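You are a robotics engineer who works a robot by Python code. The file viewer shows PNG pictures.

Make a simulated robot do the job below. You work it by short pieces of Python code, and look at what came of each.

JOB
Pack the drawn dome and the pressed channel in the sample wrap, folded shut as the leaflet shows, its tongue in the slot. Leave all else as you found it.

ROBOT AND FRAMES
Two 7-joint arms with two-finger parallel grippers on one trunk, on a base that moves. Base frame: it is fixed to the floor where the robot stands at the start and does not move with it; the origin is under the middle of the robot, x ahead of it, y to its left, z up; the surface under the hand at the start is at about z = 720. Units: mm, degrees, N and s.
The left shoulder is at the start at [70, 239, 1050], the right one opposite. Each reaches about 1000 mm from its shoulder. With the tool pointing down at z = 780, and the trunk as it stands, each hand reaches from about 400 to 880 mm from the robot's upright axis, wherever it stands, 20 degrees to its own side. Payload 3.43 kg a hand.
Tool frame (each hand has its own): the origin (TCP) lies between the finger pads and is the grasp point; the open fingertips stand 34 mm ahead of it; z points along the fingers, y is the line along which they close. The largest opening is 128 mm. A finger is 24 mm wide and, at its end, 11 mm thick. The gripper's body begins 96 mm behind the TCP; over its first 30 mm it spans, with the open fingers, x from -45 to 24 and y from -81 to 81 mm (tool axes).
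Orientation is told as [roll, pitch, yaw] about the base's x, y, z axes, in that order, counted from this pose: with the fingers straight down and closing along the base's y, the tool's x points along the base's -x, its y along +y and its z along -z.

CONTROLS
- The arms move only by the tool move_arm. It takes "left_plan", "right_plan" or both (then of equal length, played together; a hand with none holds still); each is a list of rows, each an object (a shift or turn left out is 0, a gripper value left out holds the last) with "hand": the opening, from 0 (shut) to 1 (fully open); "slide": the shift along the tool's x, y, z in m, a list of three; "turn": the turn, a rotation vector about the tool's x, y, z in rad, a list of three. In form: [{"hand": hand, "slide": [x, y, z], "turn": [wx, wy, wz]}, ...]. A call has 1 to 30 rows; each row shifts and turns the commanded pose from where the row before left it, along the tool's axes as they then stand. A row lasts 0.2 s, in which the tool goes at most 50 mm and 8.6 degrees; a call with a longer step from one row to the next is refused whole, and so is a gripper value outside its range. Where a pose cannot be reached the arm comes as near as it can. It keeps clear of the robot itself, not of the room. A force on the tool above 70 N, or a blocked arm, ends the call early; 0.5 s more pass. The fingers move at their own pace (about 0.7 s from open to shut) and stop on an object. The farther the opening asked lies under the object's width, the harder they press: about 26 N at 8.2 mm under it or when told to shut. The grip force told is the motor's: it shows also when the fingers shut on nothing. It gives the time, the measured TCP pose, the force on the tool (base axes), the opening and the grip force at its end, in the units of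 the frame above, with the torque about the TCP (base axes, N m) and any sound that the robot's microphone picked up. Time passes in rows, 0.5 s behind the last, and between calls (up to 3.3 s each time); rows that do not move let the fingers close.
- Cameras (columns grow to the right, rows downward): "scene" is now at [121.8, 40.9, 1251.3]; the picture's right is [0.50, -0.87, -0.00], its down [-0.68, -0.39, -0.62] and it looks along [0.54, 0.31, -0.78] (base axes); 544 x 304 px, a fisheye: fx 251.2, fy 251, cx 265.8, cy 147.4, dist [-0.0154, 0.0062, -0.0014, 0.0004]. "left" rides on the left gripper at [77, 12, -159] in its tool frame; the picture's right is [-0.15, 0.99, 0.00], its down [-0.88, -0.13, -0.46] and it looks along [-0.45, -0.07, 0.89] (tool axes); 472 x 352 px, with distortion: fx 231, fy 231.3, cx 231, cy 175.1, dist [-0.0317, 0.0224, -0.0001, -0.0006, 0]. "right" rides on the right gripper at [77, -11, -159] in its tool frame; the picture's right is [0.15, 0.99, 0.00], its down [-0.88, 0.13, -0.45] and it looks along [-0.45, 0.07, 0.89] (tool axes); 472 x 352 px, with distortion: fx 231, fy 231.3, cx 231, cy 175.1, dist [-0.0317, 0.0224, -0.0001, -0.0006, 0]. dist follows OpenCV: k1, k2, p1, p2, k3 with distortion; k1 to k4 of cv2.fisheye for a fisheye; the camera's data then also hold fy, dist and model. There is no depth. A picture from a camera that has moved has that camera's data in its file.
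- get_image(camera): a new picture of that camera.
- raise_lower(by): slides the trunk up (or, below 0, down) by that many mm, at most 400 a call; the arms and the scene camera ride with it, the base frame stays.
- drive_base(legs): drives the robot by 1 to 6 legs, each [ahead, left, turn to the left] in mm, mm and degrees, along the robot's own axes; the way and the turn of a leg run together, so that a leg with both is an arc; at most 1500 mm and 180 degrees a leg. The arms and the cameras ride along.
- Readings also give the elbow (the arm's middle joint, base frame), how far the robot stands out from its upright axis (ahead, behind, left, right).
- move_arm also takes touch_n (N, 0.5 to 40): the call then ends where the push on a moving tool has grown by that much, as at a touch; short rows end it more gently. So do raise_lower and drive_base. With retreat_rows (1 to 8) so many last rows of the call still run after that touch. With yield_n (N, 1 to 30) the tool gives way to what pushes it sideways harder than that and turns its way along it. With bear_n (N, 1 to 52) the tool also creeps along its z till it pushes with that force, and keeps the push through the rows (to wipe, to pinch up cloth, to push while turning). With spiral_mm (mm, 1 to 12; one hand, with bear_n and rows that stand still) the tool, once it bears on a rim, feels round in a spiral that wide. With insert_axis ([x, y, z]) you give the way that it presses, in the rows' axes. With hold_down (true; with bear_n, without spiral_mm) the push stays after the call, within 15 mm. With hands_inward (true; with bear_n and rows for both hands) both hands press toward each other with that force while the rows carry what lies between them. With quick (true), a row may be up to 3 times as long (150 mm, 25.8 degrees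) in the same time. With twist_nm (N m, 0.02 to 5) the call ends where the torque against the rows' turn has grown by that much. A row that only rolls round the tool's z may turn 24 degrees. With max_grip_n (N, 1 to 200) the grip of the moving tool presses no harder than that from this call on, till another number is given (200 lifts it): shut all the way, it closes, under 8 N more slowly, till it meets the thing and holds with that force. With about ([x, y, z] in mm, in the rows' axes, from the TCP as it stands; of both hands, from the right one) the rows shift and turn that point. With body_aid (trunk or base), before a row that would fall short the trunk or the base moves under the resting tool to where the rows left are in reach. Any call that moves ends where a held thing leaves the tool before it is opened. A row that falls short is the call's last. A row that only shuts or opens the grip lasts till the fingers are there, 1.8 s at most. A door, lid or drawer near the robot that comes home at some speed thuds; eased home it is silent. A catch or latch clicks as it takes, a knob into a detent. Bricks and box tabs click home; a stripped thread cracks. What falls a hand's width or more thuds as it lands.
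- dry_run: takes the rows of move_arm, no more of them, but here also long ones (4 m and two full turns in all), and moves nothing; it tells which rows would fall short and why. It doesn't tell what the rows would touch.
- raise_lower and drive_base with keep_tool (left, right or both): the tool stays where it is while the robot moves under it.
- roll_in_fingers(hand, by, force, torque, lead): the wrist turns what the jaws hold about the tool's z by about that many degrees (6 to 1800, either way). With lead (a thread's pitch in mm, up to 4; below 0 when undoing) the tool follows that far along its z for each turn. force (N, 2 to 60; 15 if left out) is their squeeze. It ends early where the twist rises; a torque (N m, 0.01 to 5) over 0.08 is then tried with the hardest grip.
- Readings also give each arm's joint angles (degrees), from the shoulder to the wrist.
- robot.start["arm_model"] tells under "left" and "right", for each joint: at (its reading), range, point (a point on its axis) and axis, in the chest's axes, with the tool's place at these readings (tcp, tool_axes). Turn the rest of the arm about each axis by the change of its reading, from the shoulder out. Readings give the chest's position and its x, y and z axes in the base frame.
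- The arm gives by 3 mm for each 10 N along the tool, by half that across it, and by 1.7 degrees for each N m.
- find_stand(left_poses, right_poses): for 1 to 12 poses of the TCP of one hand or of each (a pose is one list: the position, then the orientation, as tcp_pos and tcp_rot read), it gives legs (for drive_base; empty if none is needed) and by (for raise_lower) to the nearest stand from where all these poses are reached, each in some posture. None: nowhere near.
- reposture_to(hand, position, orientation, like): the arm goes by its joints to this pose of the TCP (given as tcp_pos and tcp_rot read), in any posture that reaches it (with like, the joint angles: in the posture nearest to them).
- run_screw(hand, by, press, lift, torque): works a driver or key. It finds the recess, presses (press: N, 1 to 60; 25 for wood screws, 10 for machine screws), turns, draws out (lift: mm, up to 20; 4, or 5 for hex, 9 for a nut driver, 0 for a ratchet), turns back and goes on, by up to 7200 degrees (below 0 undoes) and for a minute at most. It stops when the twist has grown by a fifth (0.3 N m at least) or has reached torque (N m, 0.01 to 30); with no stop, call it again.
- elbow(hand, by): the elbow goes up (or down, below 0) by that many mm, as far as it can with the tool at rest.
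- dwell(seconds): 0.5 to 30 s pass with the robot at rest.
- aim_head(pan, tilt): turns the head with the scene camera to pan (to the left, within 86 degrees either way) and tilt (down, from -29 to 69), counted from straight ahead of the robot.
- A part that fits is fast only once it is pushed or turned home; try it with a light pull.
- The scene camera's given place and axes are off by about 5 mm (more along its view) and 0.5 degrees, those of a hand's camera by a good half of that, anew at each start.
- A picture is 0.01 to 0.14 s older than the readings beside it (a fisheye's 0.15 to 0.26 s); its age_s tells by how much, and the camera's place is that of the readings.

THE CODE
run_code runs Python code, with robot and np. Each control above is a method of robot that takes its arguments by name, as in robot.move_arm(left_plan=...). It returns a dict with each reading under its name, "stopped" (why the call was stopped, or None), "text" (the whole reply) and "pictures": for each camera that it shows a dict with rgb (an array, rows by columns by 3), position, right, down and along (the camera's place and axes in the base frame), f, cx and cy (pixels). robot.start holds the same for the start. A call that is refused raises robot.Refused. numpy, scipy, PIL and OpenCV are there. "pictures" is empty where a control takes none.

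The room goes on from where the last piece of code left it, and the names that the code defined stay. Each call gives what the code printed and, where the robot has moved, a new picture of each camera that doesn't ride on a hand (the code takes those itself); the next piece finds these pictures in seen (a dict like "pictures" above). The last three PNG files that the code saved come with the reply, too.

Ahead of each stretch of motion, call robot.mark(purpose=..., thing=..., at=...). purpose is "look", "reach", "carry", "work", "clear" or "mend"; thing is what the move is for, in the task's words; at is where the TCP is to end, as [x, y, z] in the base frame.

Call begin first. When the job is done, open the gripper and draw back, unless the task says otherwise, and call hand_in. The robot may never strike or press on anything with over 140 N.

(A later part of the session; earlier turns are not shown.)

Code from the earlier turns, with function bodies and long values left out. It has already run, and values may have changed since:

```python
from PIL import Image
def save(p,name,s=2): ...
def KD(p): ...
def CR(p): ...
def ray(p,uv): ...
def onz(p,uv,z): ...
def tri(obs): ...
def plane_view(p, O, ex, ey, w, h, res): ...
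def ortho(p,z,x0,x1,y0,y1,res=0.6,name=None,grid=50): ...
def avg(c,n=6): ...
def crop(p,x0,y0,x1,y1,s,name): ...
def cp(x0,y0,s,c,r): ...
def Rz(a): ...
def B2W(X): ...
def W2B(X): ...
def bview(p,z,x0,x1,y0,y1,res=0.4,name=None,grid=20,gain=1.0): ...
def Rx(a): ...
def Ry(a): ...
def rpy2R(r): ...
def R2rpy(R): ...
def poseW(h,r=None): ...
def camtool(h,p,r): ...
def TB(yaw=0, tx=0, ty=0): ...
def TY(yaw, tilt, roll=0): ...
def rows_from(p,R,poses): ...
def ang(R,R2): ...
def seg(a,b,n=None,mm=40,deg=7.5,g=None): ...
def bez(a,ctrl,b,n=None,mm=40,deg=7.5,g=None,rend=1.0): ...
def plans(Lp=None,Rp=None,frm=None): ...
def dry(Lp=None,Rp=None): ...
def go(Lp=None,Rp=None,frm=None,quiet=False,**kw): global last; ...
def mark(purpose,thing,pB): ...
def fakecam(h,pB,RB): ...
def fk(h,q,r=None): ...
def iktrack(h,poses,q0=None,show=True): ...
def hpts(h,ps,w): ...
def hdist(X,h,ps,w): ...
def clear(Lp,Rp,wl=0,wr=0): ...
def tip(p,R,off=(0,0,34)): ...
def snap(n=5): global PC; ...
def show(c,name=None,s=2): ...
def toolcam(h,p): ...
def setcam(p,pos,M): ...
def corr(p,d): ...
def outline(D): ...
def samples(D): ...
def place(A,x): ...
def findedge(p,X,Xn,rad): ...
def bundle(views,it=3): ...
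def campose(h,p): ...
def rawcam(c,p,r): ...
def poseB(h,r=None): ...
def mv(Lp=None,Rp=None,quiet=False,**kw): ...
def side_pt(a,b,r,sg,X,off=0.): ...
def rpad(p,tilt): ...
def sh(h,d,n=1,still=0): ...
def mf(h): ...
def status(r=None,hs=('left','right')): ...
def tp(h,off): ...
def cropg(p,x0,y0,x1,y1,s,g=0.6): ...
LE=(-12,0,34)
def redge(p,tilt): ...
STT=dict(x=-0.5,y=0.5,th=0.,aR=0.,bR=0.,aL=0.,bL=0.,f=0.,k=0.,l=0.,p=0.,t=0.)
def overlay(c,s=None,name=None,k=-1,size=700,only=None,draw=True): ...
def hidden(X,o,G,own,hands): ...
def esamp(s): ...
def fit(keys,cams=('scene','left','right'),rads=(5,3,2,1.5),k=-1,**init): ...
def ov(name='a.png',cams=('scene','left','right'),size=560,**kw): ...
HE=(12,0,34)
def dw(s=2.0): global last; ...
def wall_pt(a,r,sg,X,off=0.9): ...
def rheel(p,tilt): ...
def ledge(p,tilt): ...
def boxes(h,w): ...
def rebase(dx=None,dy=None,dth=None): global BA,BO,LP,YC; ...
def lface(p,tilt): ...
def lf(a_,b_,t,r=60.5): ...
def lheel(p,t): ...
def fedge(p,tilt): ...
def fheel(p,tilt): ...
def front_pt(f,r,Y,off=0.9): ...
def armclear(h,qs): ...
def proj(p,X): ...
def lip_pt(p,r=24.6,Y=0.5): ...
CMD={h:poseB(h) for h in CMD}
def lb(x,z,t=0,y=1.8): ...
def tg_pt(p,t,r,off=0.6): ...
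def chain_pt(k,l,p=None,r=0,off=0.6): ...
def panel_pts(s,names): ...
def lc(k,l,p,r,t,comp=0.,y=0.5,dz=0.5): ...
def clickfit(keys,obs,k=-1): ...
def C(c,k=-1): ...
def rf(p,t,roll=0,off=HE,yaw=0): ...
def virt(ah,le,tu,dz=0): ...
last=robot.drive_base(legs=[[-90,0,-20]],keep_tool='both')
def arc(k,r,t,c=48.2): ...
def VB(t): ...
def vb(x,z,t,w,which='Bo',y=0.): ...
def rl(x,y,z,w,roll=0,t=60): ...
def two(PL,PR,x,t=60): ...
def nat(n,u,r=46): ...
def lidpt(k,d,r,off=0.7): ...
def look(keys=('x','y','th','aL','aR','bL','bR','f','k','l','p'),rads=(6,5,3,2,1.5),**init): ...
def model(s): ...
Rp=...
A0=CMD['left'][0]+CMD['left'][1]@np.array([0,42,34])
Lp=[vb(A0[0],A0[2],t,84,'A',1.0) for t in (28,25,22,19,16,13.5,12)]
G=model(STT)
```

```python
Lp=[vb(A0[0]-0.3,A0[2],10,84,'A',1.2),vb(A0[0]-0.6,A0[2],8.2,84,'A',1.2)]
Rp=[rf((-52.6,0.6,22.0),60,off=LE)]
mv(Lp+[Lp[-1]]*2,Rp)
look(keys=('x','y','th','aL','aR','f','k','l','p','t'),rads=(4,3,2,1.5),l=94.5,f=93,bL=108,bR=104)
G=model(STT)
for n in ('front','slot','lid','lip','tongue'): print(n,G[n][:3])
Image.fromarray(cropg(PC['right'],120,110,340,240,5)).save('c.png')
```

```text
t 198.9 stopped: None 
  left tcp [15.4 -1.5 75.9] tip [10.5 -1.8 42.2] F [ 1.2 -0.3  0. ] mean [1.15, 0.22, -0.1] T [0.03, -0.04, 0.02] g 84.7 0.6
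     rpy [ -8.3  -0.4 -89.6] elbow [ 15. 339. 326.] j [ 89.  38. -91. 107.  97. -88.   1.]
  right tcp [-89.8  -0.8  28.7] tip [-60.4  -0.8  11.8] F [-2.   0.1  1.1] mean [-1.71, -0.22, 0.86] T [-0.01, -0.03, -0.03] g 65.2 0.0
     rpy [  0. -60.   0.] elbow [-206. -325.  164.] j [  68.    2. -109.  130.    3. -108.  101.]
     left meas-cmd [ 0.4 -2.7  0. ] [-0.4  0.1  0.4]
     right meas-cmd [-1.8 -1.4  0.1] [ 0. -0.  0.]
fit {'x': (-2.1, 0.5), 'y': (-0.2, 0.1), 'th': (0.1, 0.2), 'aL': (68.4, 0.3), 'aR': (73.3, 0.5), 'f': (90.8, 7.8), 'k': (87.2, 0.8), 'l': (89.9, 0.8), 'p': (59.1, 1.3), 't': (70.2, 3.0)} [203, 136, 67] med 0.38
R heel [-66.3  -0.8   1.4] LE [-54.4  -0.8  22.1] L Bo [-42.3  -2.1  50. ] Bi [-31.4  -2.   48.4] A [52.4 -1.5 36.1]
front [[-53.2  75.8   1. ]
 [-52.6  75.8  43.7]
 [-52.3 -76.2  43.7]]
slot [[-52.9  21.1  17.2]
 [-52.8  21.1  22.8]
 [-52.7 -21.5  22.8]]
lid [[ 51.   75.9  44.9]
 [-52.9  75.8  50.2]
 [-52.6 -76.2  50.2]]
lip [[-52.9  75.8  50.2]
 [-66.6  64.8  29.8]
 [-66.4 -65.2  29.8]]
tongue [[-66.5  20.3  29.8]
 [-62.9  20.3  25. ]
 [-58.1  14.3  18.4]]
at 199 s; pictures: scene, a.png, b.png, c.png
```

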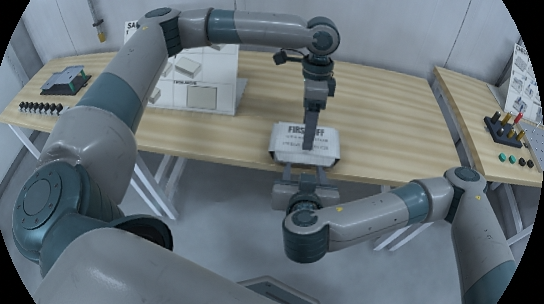

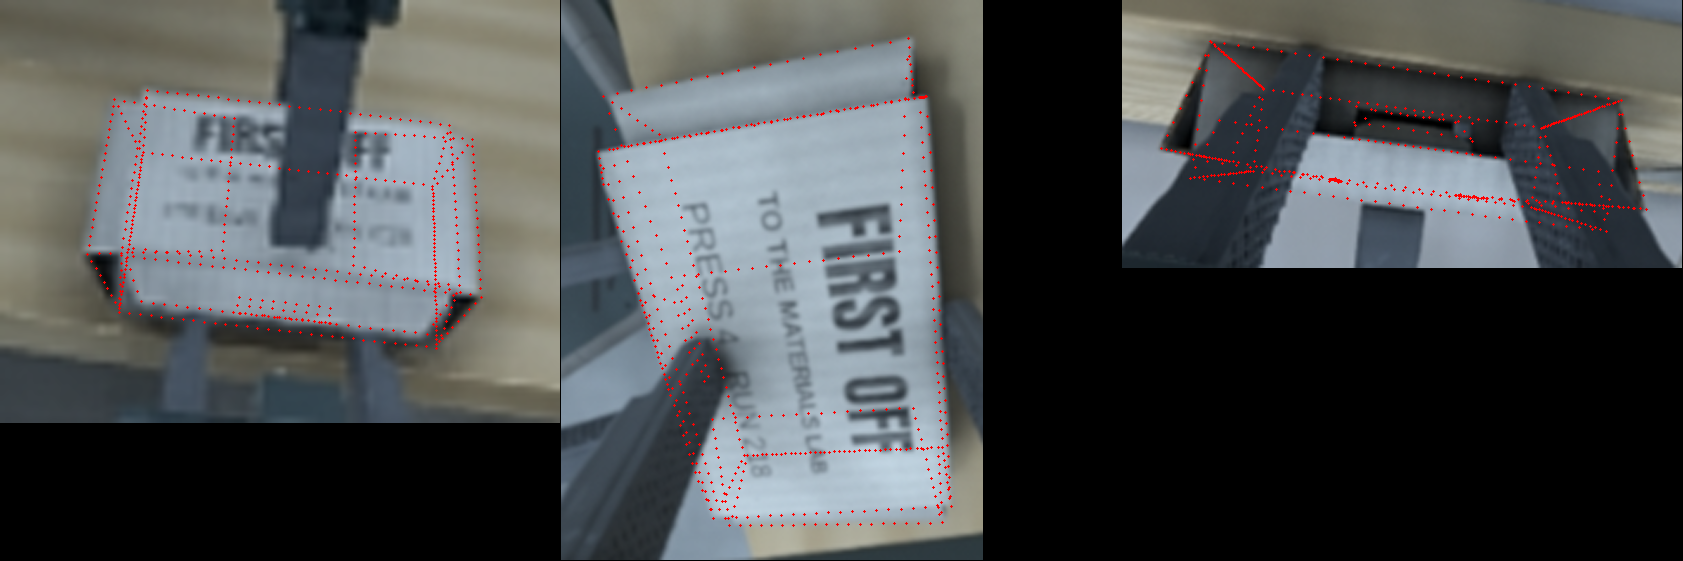

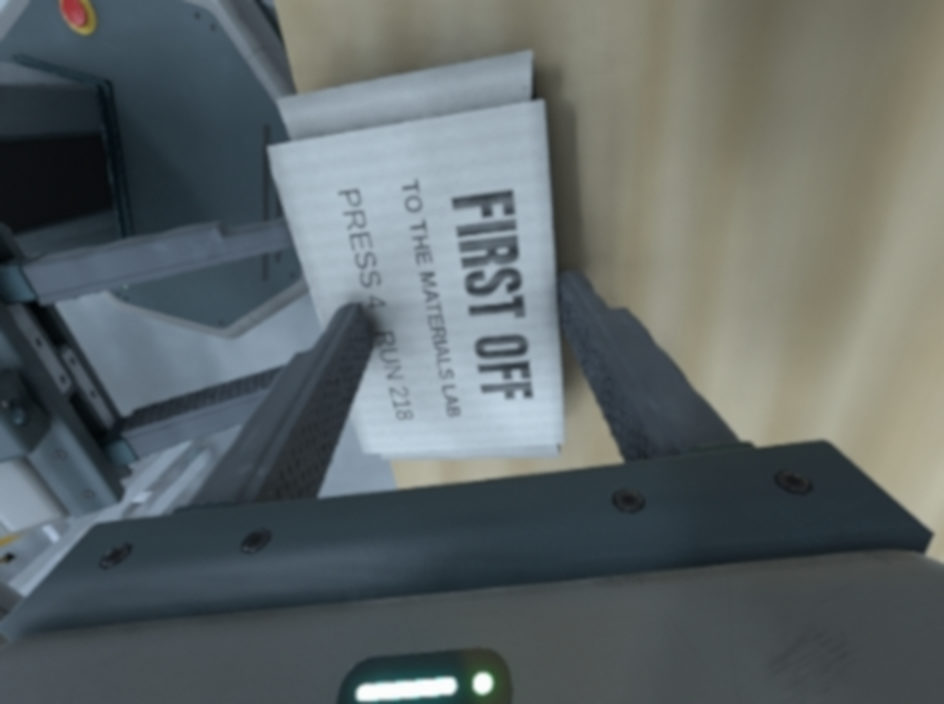

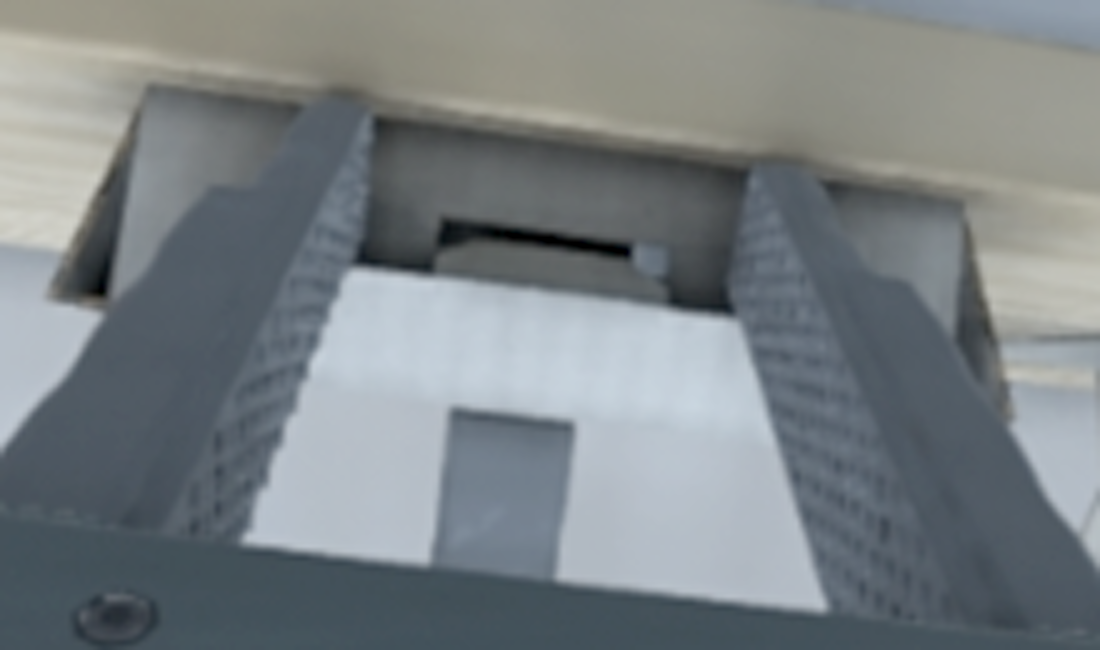

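```python
def rw(t,x,dz=0): return rf((x,0.6,1.2+24*np.sin(np.radians(t))+dz),t,off=LE)
Rp=[rw(56,-52.5),rw(52,-52.4),rw(48,-52.3),rw(44,-52.2),rw(41,-52.1)]
Lp=[vb(A0[0]-0.6,A0[2],t,84,'A',1.2) for t in (8.0,7.8,7.6,7.3,7.1)]
clear(Lp,[rw(20,-51)],84,65)
mark('work','tongue of the sample wrap',rw(25,-51.5)[0])
mv(Lp+[Lp[-1]]*2,Rp)
look(keys=('x','y','th','aL','aR','f','k','l','p'),rads=(4,3,2,1.5),l=91,p=72,t=85)
G=model(STT)
for n in ('front','slot','lid','lip','tongue'): print(n,G[n][:3])
Image.fromarray(cropg(PC['right'],120,110,340,240,5)).save('c.png')
```

```text
min clearance hand-hand, L-leaflet, R-leaflet, L z, R z: [ 28.8 152.6 227.   34.7   1.2]
t 200.6 stopped: None 
  left tcp [14.7  1.  76.9] tip [10.2  0.8 43.2] F [ 1.3 -0.1  2.6] mean [2.36, -0.18, 2.67] T [-0.03, 0.12, 0.04] g 84.7 0.6
     rpy [ -7.6  -0.3 -89.6] elbow [ 17. 338. 324.] j [ 89.  38. -91. 107.  96. -88.   1.]
  right tcp [-84.3   0.3  32.9] tip [-62.    0.3   7.2] F [-1.7  0.9 -2.2] mean [-2.15, 0.44, -2.44] T [0.02, 0.07, -0.02] g 65.1 0.0
     rpy [ -0.2 -40.8   0.3] elbow [-201. -331.  184.] j [  70.    3.  -95.  128.   29. -104.   95.]
     left meas-cmd [ 0.5 -0.2  1.7] [-0.3  0.5  0.4]
     right meas-cmd [-0.8 -0.3 -1.8] [-0.2  0.2  0.1]
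fit {'x': (-1.3, 0.6), 'y': (2.3, 0.1), 'th': (0.3, 0.2), 'aL': (68.5, 0.3), 'aR': (72.8, 0.4), 'f': (91.9, 3.9), 'k': (89.1, 0.9), 'l': (87.8, 0.9), 'p': (69.9, 12.9)} [100, 121, 55] med 0.31
R heel [-71.1   0.2  -0.7] LE [-52.9   0.3  15. ] L Bo [-42.7   0.5  50.2] Bi [-31.8   0.6  48.8] A [52.1  1.  37.5]
front [[-52.7  78.    1. ]
 [-51.3  78.1  43.7]
 [-50.4 -73.9  43.7]]
slot [[-51.8  23.4  17.2]
 [-51.7  23.4  22.8]
 [-51.4 -19.2  22.8]]
lid [[ 50.   78.6  45. ]
 [-53.8  78.   50.7]
 [-52.9 -74.   50.7]]
lip [[-53.8  78.   50.7]
 [-63.5  67.   28.1]
 [-62.7 -63.   28.1]]
tongue [[-63.2  22.5  28.1]
 [-57.9  22.5  25.3]
 [-50.7  16.6  21.4]]
at 201 s; pictures: scene, a.png, b.png, c.png
```

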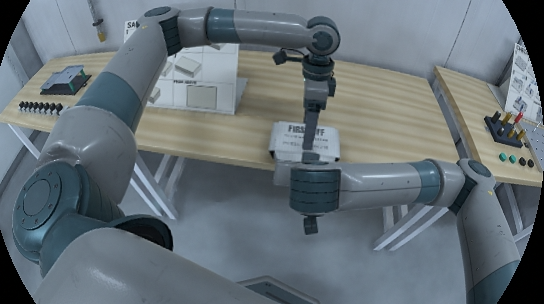

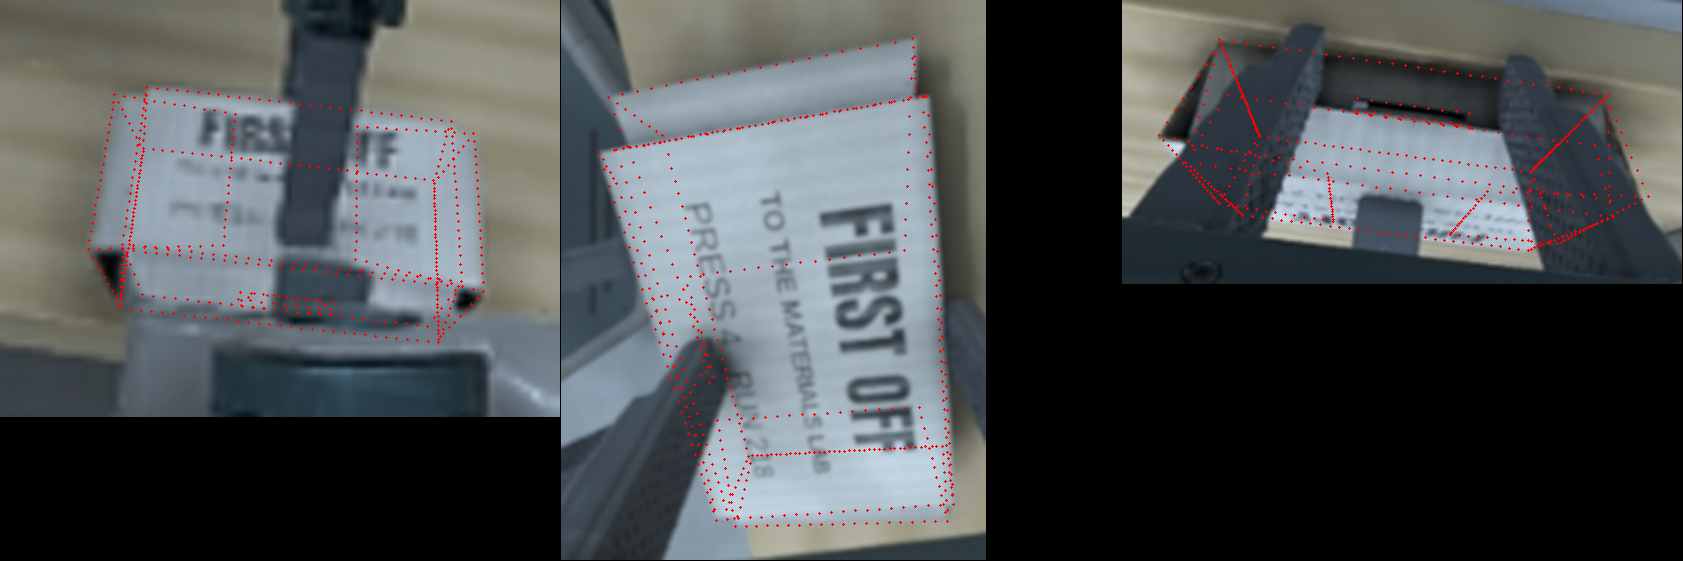

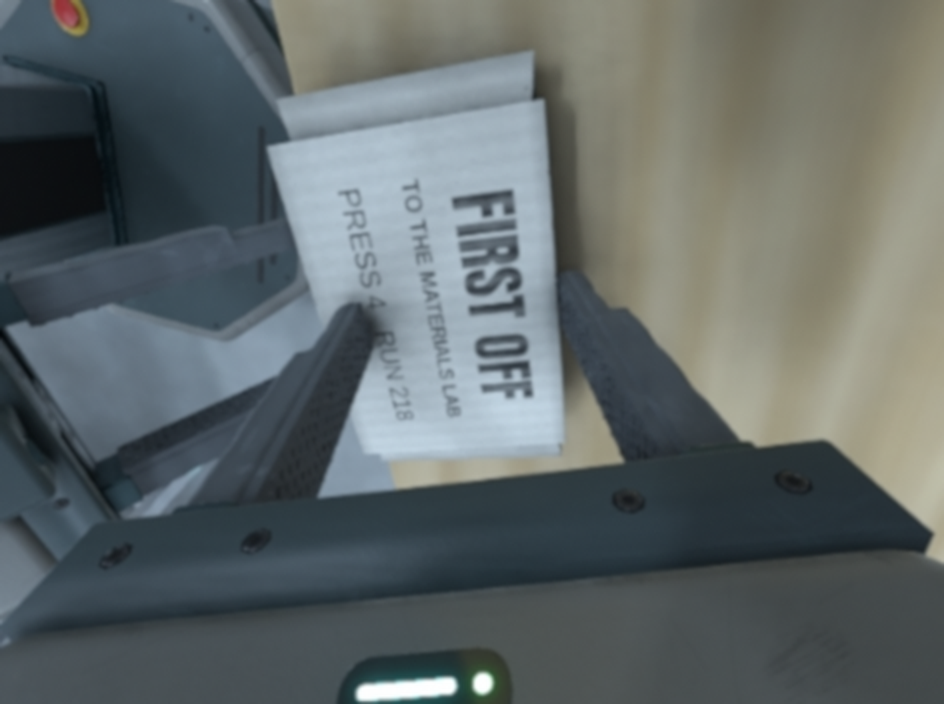

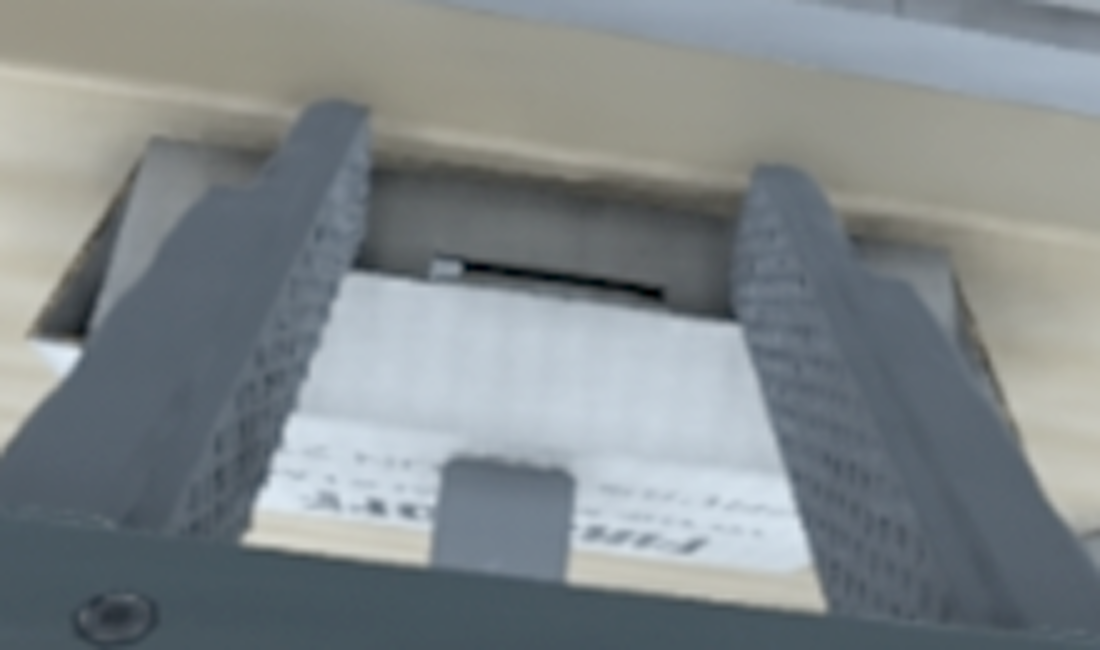

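```python
Rp=[rw(37,-52,-0.8),rw(33,-51.9,-1.2),rw(29,-51.8,-1.2),rw(25,-51.7,-1),rw(22,-51.6,-0.5)]
Lp=[vb(A0[0]-0.6,A0[2],t,84,'A',1.2) for t in (6.9,6.6,6.2,5.9,5.7)]
mv(Lp+[Lp[-1]]*2,Rp)
print([l for l in last['text'].split('\n') if 'sound' in l or 'click' in l or 'heard' in l])
look(keys=('x','y','th','aL','aR','f','k','l','p'),rads=(4,3,2,1.5),l=90,p=80,t=85)
G=model(STT)
for n in ('front','slot','lid','lip','tongue'): print(n,G[n][:3])
Image.fromarray(cropg(PC['right'],120,110,340,240,5)).save('c.png')
```

```text
t 202.1 stopped: None 
  left tcp [13.3  0.9 76.1] tip [ 9.7  0.8 42.3] F [2.9 0.9 5. ] mean [3.13, 0.39, 4.36] T [0.02, 0.16, -0.05] g 84.6 0.4
     rpy [ -6.1  -0.2 -89.8] elbow [ 18. 339. 323.] j [ 89.  37. -91. 109.  95. -88.   3.]
  right tcp [-75.1  -0.7  34.4] tip [-62.6  -0.8   2.8] F [-3.2 -1.6 -3.8] mean [-2.34, 0.33, -3.48] T [-0.01, 0.08, -0.01] g 65.0 0.0
     rpy [ -0.1 -21.6   0.1] elbow [-195. -333.  201.] j [  72.    3.  -86.  117.   53. -101.   86.]
     left meas-cmd [ 0.  -0.3  1.9] [-0.2  0.4  0.2]
     right meas-cmd [ 0.3 -1.3 -2.3] [-0.1  0.4  0.1]
[]
fit {'x': (-0.4, 0.4), 'y': (2.4, 0.1), 'th': (0.3, 0.2), 'aL': (68.7, 0.3), 'aR': (70.2, 0.4), 'f': (74.5, 10.9), 'k': (90.3, 0.6), 'l': (87.6, 0.6), 'p': (81.0, 1.4)} [37, 115, 47] med 0.21
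R heel [-73.8  -0.8  -1.7] LE [-51.5  -0.7   7.2] L Bo [-43.3   0.7  48. ] Bi [-32.4   0.7  46.8] A [51.7  0.9 37.8]
front [[-51.7  78.2   1. ]
 [-63.1  78.2  42.1]
 [-62.4 -73.8  42.1]]
slot [[-55.8  23.5  16.6]
 [-57.3  23.5  22. ]
 [-57.1 -19.1  22. ]]
lid [[ 50.1  78.7  45. ]
 [-53.8  78.2  48.8]
 [-53.2 -73.8  48.8]]
lip [[-53.8  78.2  48.8]
 [-58.5  67.2  24.6]
 [-57.9 -62.8  24.6]]
tongue [[-58.3  22.7  24.6]
 [-52.6  22.7  23. ]
 [-44.7  16.7  20.7]]
at 202 s; pictures: scene, a.png, b.png, c.png
```

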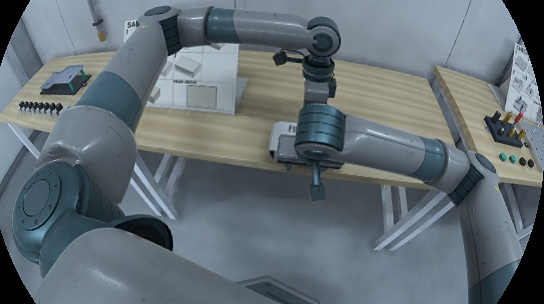

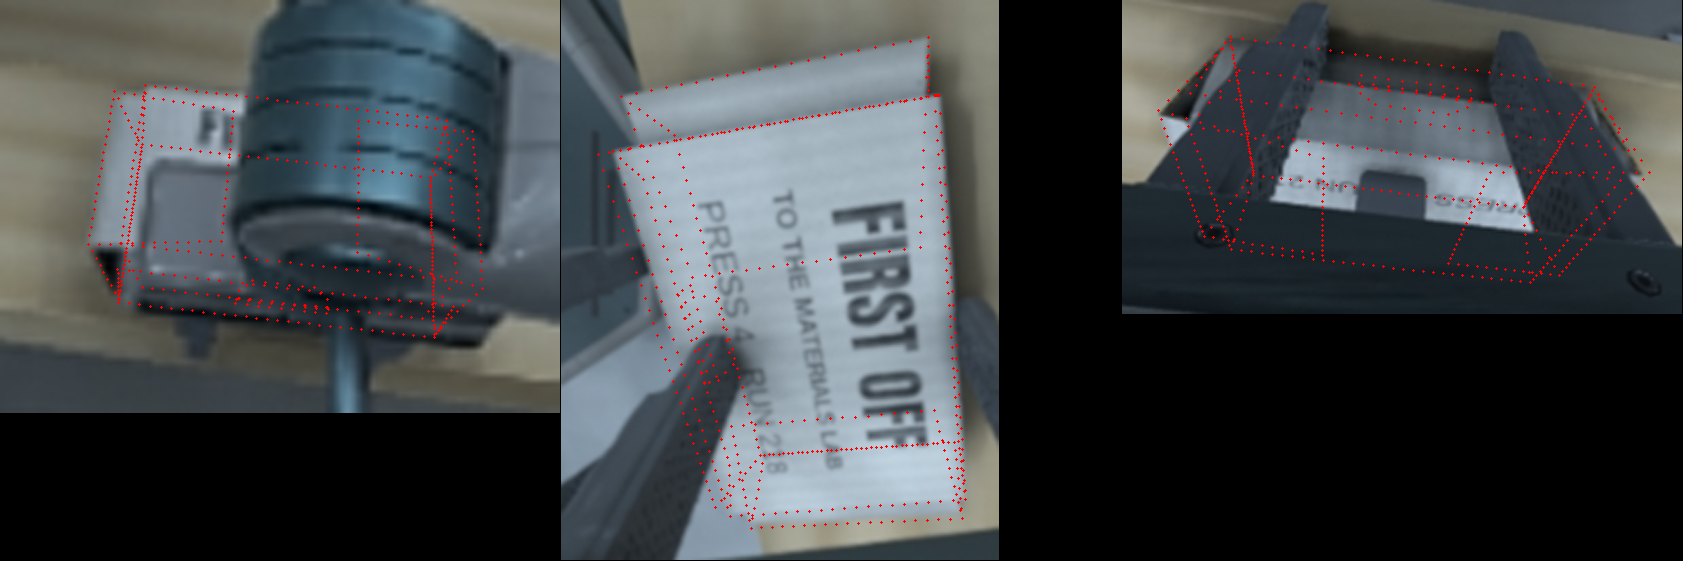

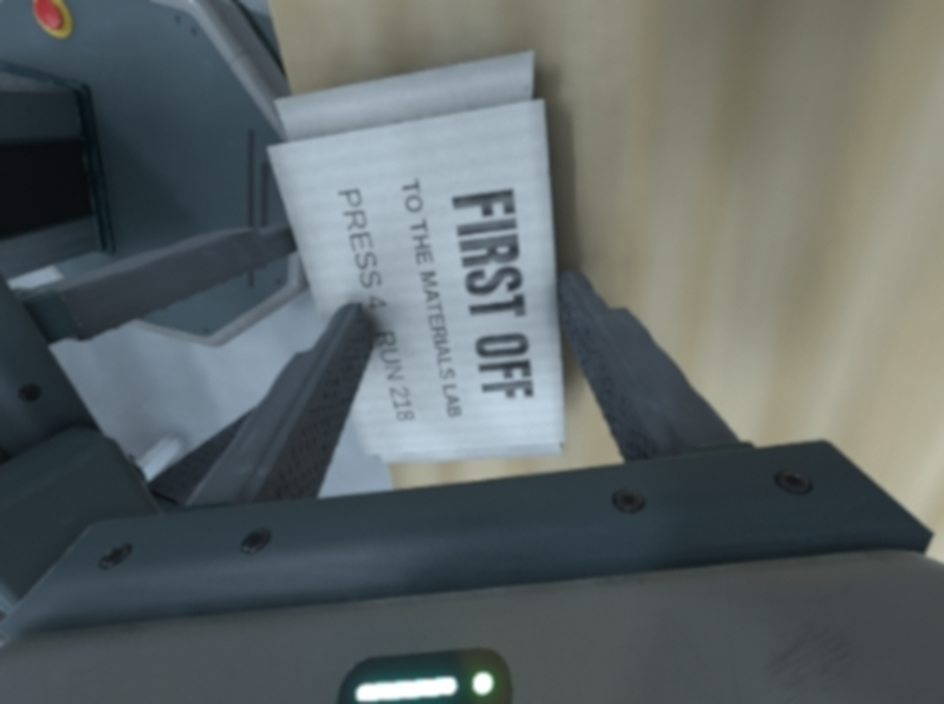

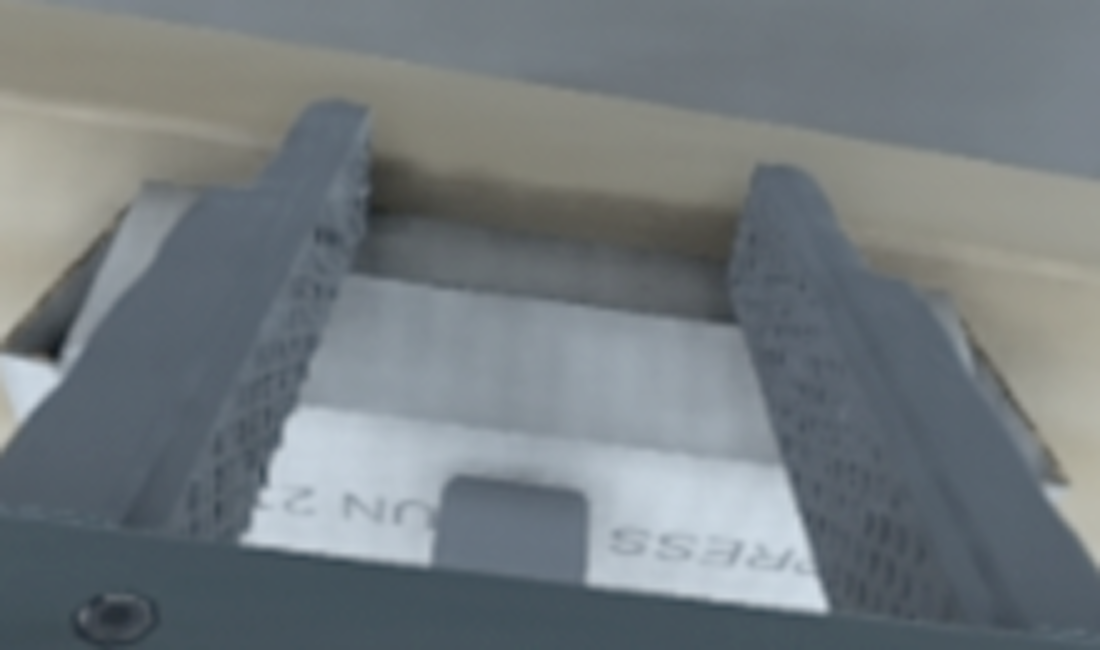

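```python
Rp=[rf((x,0.6,z),22,off=LE) for x,z in ((-53.0,13.2),(-54.8,17.6),(-56.6,22),(-58.1,26),(-58.0,28.5),(-56.3,28),(-54.6,27.3),(-53.2,27))]
Lp=[CMD['left']]*4+[vb(A0[0]-0.6,A0[2],5.4,84,'A',1.2)]
mark('work','tongue of the sample wrap',Rp[-1][0])
mv(Lp,Rp+[Rp[-1]]*3)
print([l for l in last['text'].split('\n') if 'sound' in l or 'click' in l or 'heard' in l])
look(keys=('x','y','th','aL','aR','k','l','p'),rads=(4,3,2,1.5),l=89.5,p=88,t=88,f=90)
G=model(STT)
for n in ('front','slot','lid','lip','tongue'): print(n,G[n][:3])
Image.fromarray(cropg(PC['right'],120,110,340,240,5)).save('c.png')
```

```text
t 204.4 stopped: None [('heard', 'click')]
  left tcp [13.5  1.7 75.8] tip [10.4  1.6 42. ] F [4.3 0.2 2.9] mean [4.32, 0.04, 2.38] T [0.02, -0.05, 0.01] g 84.7 0.6
     rpy [ -5.1  -0.  -89.7] elbow [ 20. 339. 325.] j [ 89.  37. -92. 109.  94. -88.   3.]
  right tcp [-79.2  -0.6  54.8] tip [-66.6  -0.6  23.2] F [-6.5  0.   0.8] mean [-5.17, -0.13, 0.5] T [-0.03, 0.17, -0.02] g 65.0 0.1
     rpy [ -0.  -21.6   0.2] elbow [-186. -333.  229.] j [ 76.   2. -87. 118.  57. -99.  89.]
     left meas-cmd [0.4 0.5 1.8] [-0.  -0.3  0.3]
     right meas-cmd [-2.1 -1.2  0.7] [-0.   0.4  0.2]
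['heard: click']
fit {'x': (1.1, 0.4), 'y': (3.0, 0.1), 'th': (0.3, 0.2), 'aL': (69.1, 0.3), 'aR': (69.9, 0.5), 'k': (91.0, 0.7), 'l': (88.3, 0.8), 'p': (86.1, 1.1)} [46, 118, 53] med 0.26
R heel [-77.8  -0.6  18.7] LE [-55.5  -0.5  27.6] L Bo [-42.7   1.4  46.8] Bi [-31.8   1.4  45.8] A [52.6  1.8 38.2]
front [[-50.3  78.7   1. ]
 [-50.3  78.7  43.7]
 [-49.5 -73.3  43.7]]
slot [[-50.   24.   17.2]
 [-50.   24.   22.8]
 [-49.8 -18.6  22.8]]
lid [[ 50.9  79.3  45. ]
 [-53.1  78.7  46.2]
 [-52.3 -73.3  46.2]]
lip [[-53.1  78.7  46.2]
 [-55.   67.7  21.6]
 [-54.3 -62.3  21.6]]
tongue [[-54.8  23.2  21.6]
 [-48.8  23.2  21. ]
 [-40.6  17.3  20. ]]
at 204 s; pictures: scene, a.png, b.png, c.png
```

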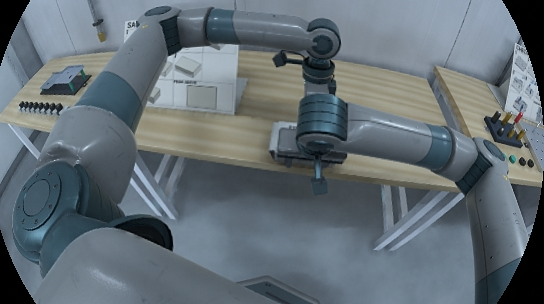

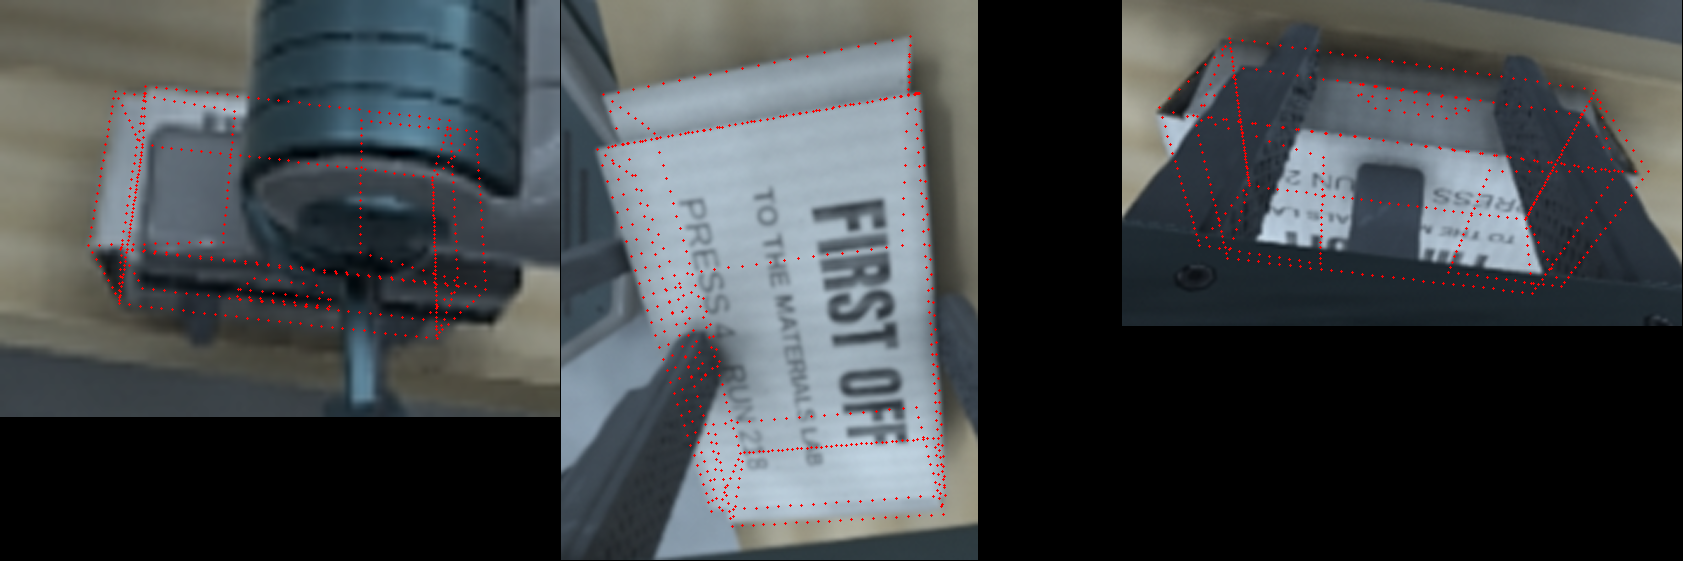

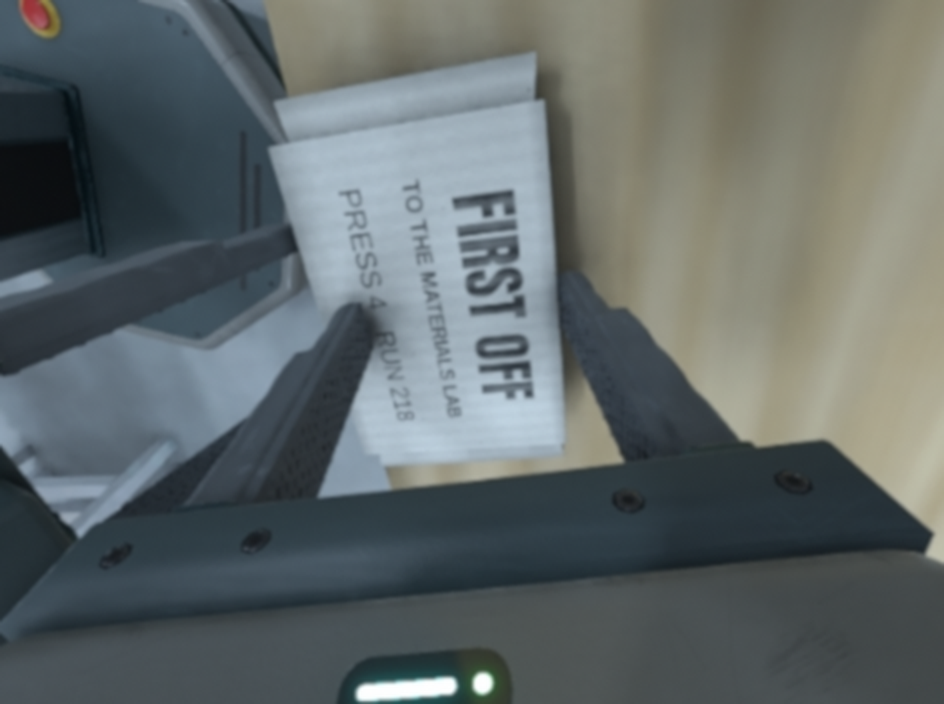

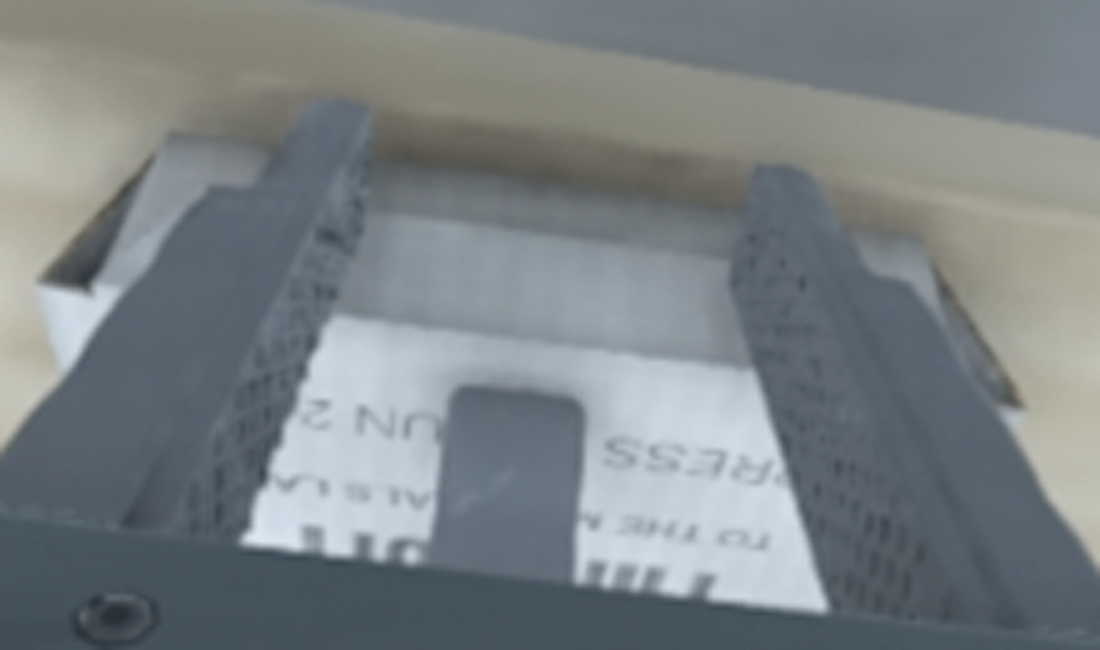

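```python
us=(0,0.12,0.35,0.65,0.88,1.0)
Lp=[(CMD['left'][0]+np.array([35*u,0,0.5]),CMD['left'][1],84) for u in us]
Rp=[rf((-52.6+35*u,0.6,27),22,off=LE) for u in us]
mark('carry','sample wrap',Rp[-1][0])
mv(Lp,Rp)
Rp=[rf((-20,0.6,27),23,off=LE),rf((-28,-3,27),25,off=LE),rf((-36,-12,27),27,off=LE)]
mark('clear','sample wrap',Rp[-1][0])
mv(None,Rp+[Rp[-1]]*2)
look(keys=('x','y','th','aL','aR','k','l','p'),rads=(5,4,3,2,1.5),x=35.5)
G=model(STT)
for n in ('front','slot','lid','lip','tongue'): print(n,G[n][:3])
```

```text
t 206.1 stopped: None 
  left tcp [48.3  1.1 75.1] tip [45.3  1.1 41.2] F [ 6.1 -0.8  0.7] mean None T [-0.02, -0.19, 0.04] g 85.2 2.6
     rpy [ -5.   -0.1 -89.8] elbow [ 17. 335. 323.] j [ 89.  37. -91. 103.  94. -89.  -2.]
  right tcp [-42.8  -0.4  54.9] tip [-30.3  -0.3  23.3] F [-5.6  0.7 -0.4] mean None T [-0.0, 0.14, -0.01] g 65.0 0.2
     rpy [ -0.  -21.6   0.3] elbow [-188. -334.  236.] j [ 77.   2. -86. 112.  57. -96.  84.]
     left meas-cmd [ 0.3 -0.1  0.5] [-0.1 -0.4  0.2]
     right meas-cmd [-1.3 -1.   0.9] [-0.   0.4  0.3]
t 207.1 stopped: None 
  left tcp [47.8  0.  76. ] tip [44.6 -0.1 42.1] F [ 0.5 -0.5  0. ] mean [0.22, 0.34, 0.09] T [-0.03, 0.01, -0.02] g 84.5 0.2
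  right tcp [-61.6 -12.1  52.7] tip [-46.1 -12.1  22.4] F [ 1.1  0.  -0.9] mean [-0.75, -0.06, 0.19] T [-0.02, -0.02, 0.02] g 65.0 0.1
     rpy [ -0.1 -27.2   0.3] elbow [-191. -345.  230.] j [ 76.   4. -88. 119.  51. -98.  89.]
     right meas-cmd [ 0.5 -0.1  0.8] [-0.1 -0.2  0.2]
fit {'x': (33.6, 0.3), 'y': (1.4, 0.1), 'th': (0.2, 0.1), 'aL': (69.1, 0.3), 'aR': (70.0, 0.4), 'k': (89.2, 0.5), 'l': (91.0, 0.6), 'p': (85.6, 1.5)} [56, 127, 68] med 0.19
R heel [-56.8 -12.2  17. ] LE [-35.4 -12.1  27.9] L Bo [-8.4 -0.3 47.1] Bi [ 2.5 -0.3 46.1] A [86.7  0.1 38.2]
front [[-17.7  77.2   1. ]
 [-17.7  77.2  43.7]
 [-17.2 -74.8  43.7]]
slot [[-17.5  22.5  17.2]
 [-17.5  22.5  22.8]
 [-17.4 -20.1  22.8]]
lid [[ 84.9  77.5  45. ]
 [-19.1  77.2  44.6]
 [-18.6 -74.8  44.6]]
lip [[-19.1  77.2  44.6]
 [-20.8  66.2  20.1]
 [-20.4 -63.8  20.1]]
tongue [[-20.7  21.7  20.1]
 [-14.7  21.7  19.4]
 [ -6.5  15.7  18.6]]
at 207 s; pictures: scene, a.png, b.png, c.png
```

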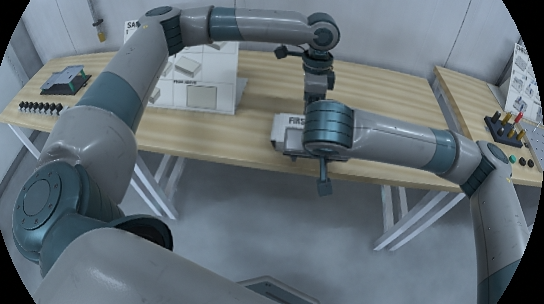

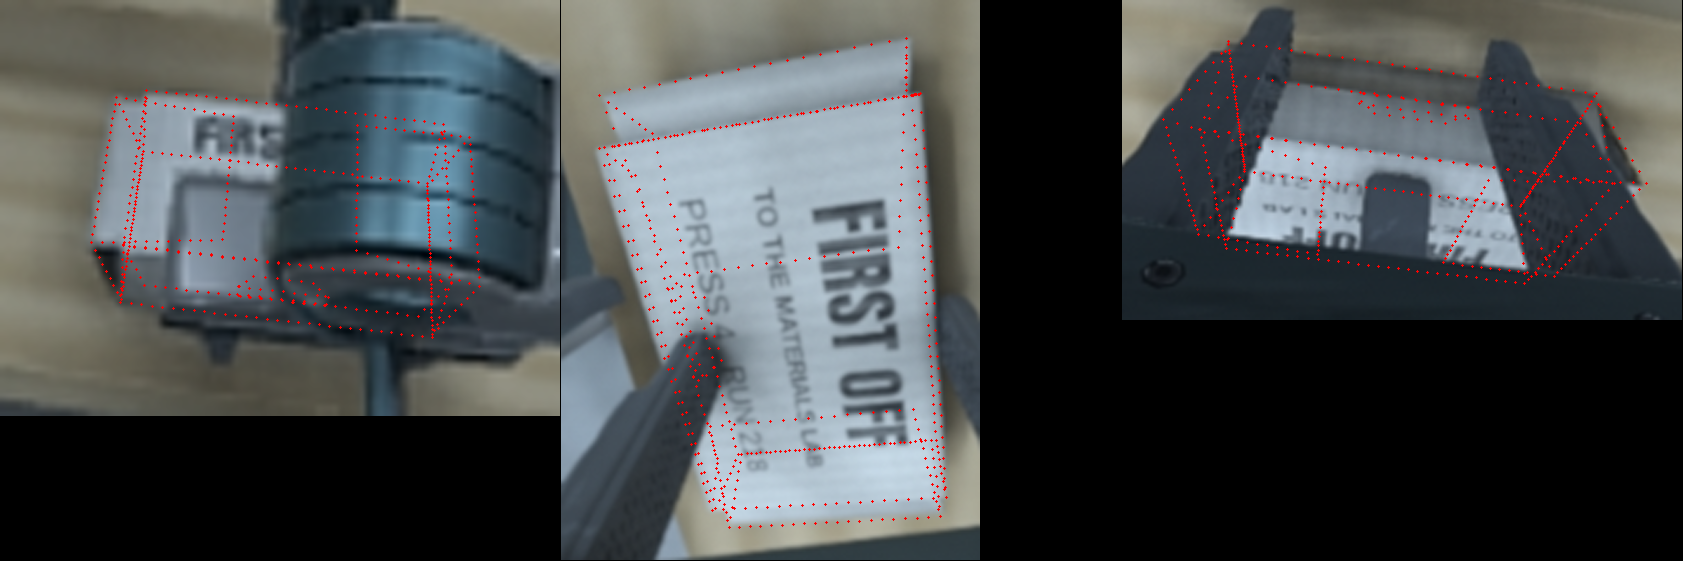

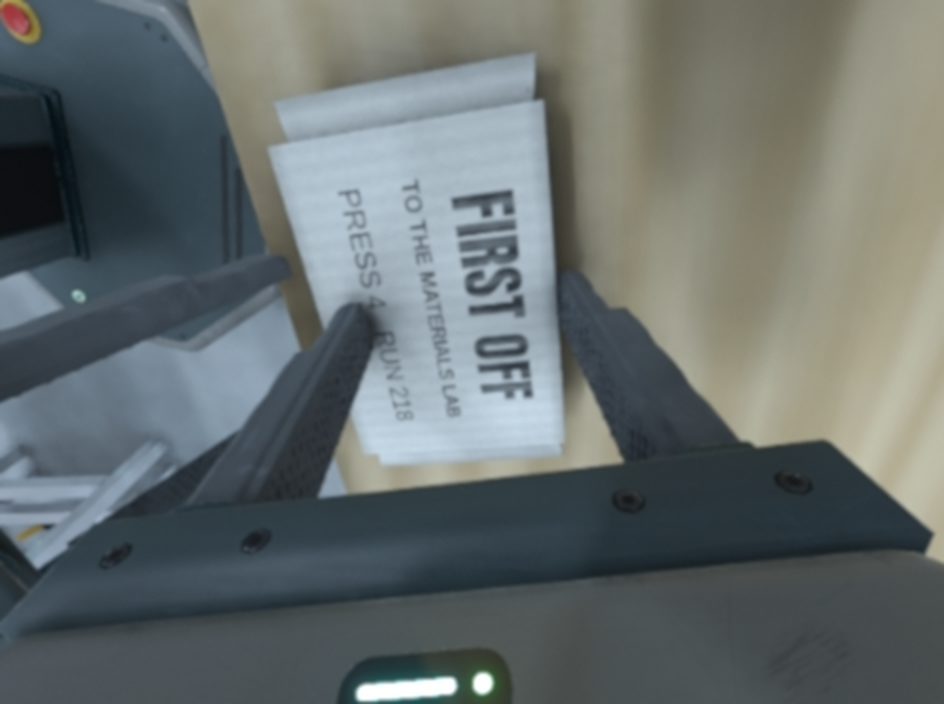

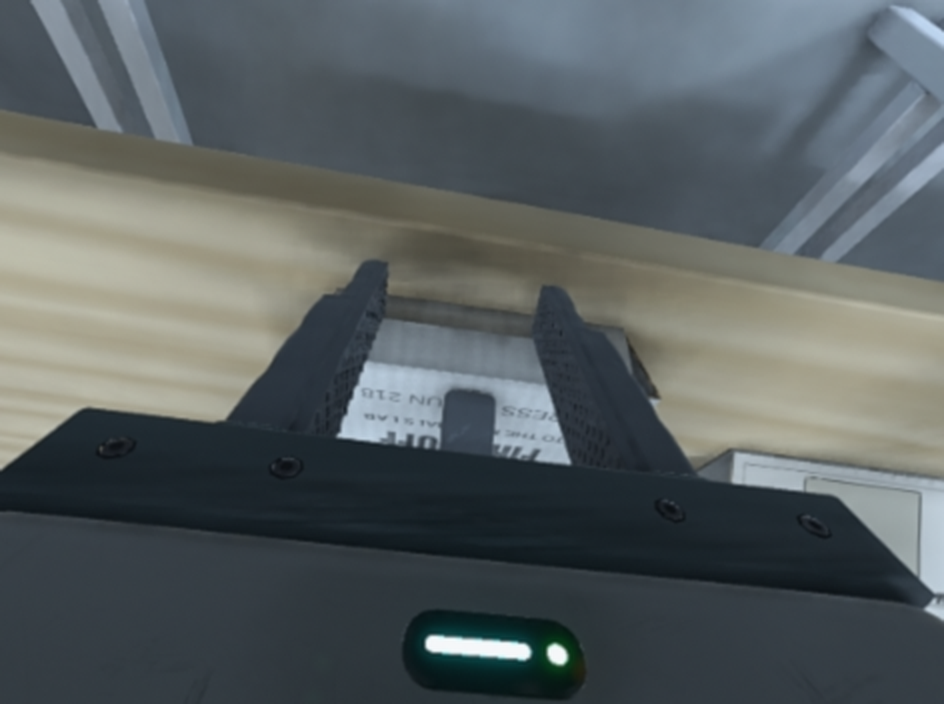

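```python
rebase()
def ls(x,y,z,t,w):
    p,R=tip([x,y,z],VB(t),LE);return (p,R,w)
def rs(x,y,z,t=25):
    p,R=rf((x,y,z),t,off=(0,32.5+11,34));return (p,R,65)
print(CMD['left'][0]+CMD['left'][1]@np.array(LE),CMD['right'][0]+CMD['right'][1]@np.array([0,43.5,34]))
Lp=[ls(13,-11,47,5.4,84),ls(13,2,56,4.5,84),ls(10,36,60,3,72),ls(5,74,59,1.5,60),ls(1,98,52,0,50),ls(0,101,38,0,50),ls(0,96,32,0,50)]
Rp=[rs(-82,18,30,27),rs(-80,-8,48,27),rs(-62,-42,59,26),rs(-36,-76,61,25),rs(-10,-99,55,25),rs(0,-102,42,25),rs(0,-96,35,25)]
allp=panel_pts(STT,['lid','lip','flapL','flapR','wallL','wallR','back'])
print([float(round(hdist(allp,'left',p,p[2]),1)) for p in Lp],[float(round(hdist(allp,'right',p,p[2]),1)) for p in Rp])
clear(Lp,Rp,84,65);qs=iktrack('left',[Lp[-2]]);armclear('left',qs);dry(Lp,Rp)
```

```text
[ 11.2 -12.2  40.7] [-80.2  30.4  21.6]
[3.4, 8.4, 12.8, 13.1, 13.6, 10.0, 5.0] [18.2, 19.1, 17.1, 11.9, 12.8, 11.6, 5.6]
min clearance hand-hand, L-leaflet, R-leaflet, L z, R z: [ 31.8  93.8 241.4  32.   24.6]
left err 0.0 0.0 q [ 89.  53. -92. 118.  88. -87.  -3.] elbow [-53. 447. 325.] wrist [ -0. 113. 308.]
left arm axis to leaflet [202.]
every row is in reach
at 207 s; pictures: scene
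```

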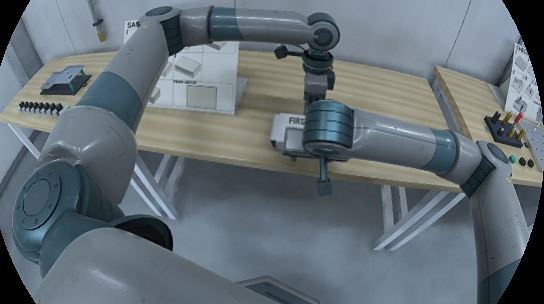

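```python
Lp=[ls(13.5,-11,48,5.4,86),ls(13,2,57,4.5,86),ls(10,36,61,3,86),ls(5,76,60,1.5,72),ls(1,100,53,0,58),ls(0,102,38,0,50),ls(0,96,32,0,50)]
mark('reach','side walls of the sample wrap',Lp[-1][0])
mv(Lp,Rp)
look(keys=('x','y','th','aL','aR','k','l','p'),rads=(5,4,3,2,1.5))
print(tp('left',LE),tp('right',(0,43.5,34)))
```

```text
t 209.1 stopped: None 
  left tcp [ -1.8 106.   66.3] tip [ -1.9 105.9  32.3] F [-0.3 -0.3  0.4] mean None T [0.03, 0.03, 0.03] g 49.9 0.0
     rpy [ -0.2  -0.2 -90. ] elbow [-50. 443. 327.] j [ 90.  52. -94. 118.  88. -86.  -2.]
  right tcp [ -15.  -140.3   66.1] tip [  -0.7 -140.5   35.2] F [-0.5  0.2  0.2] mean None T [0.0, 0.03, 0.0] g 65.0 0.0
     rpy [ -0.4 -24.9   0.3] elbow [-268. -437.  256.] j [ 79.  18. -84. 110.  57. -87.  68.]
     left meas-cmd [-1.8 -2.   0.3] [-0.2  0.2 -0. ]
     right meas-cmd [-0.6 -0.8  0.2] [-0.3  0.1  0.1]
fit {'x': (1.5, 0.7), 'y': (0.6, 0.3), 'th': (-0.2, 0.2), 'aL': (69.8, 0.6), 'aR': (73.9, 0.6), 'k': (93.0, 1.0), 'l': (86.1, 1.2), 'p': (86.8, 0.9)} [200, 36, 152] med 0.55
R heel [ -11.6 -140.5   30.2] LE [  10.2 -140.4   40.3] L Bo [-37.8 105.9  32.5] Bi [-26.8 105.9  32.4] A [ 23.1 105.9  32.3]
[-1.9 93.9 32.4] [ -0.7 -97.   35. ]
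at 209 s; pictures: scene, a.png, b.png, c.png
```

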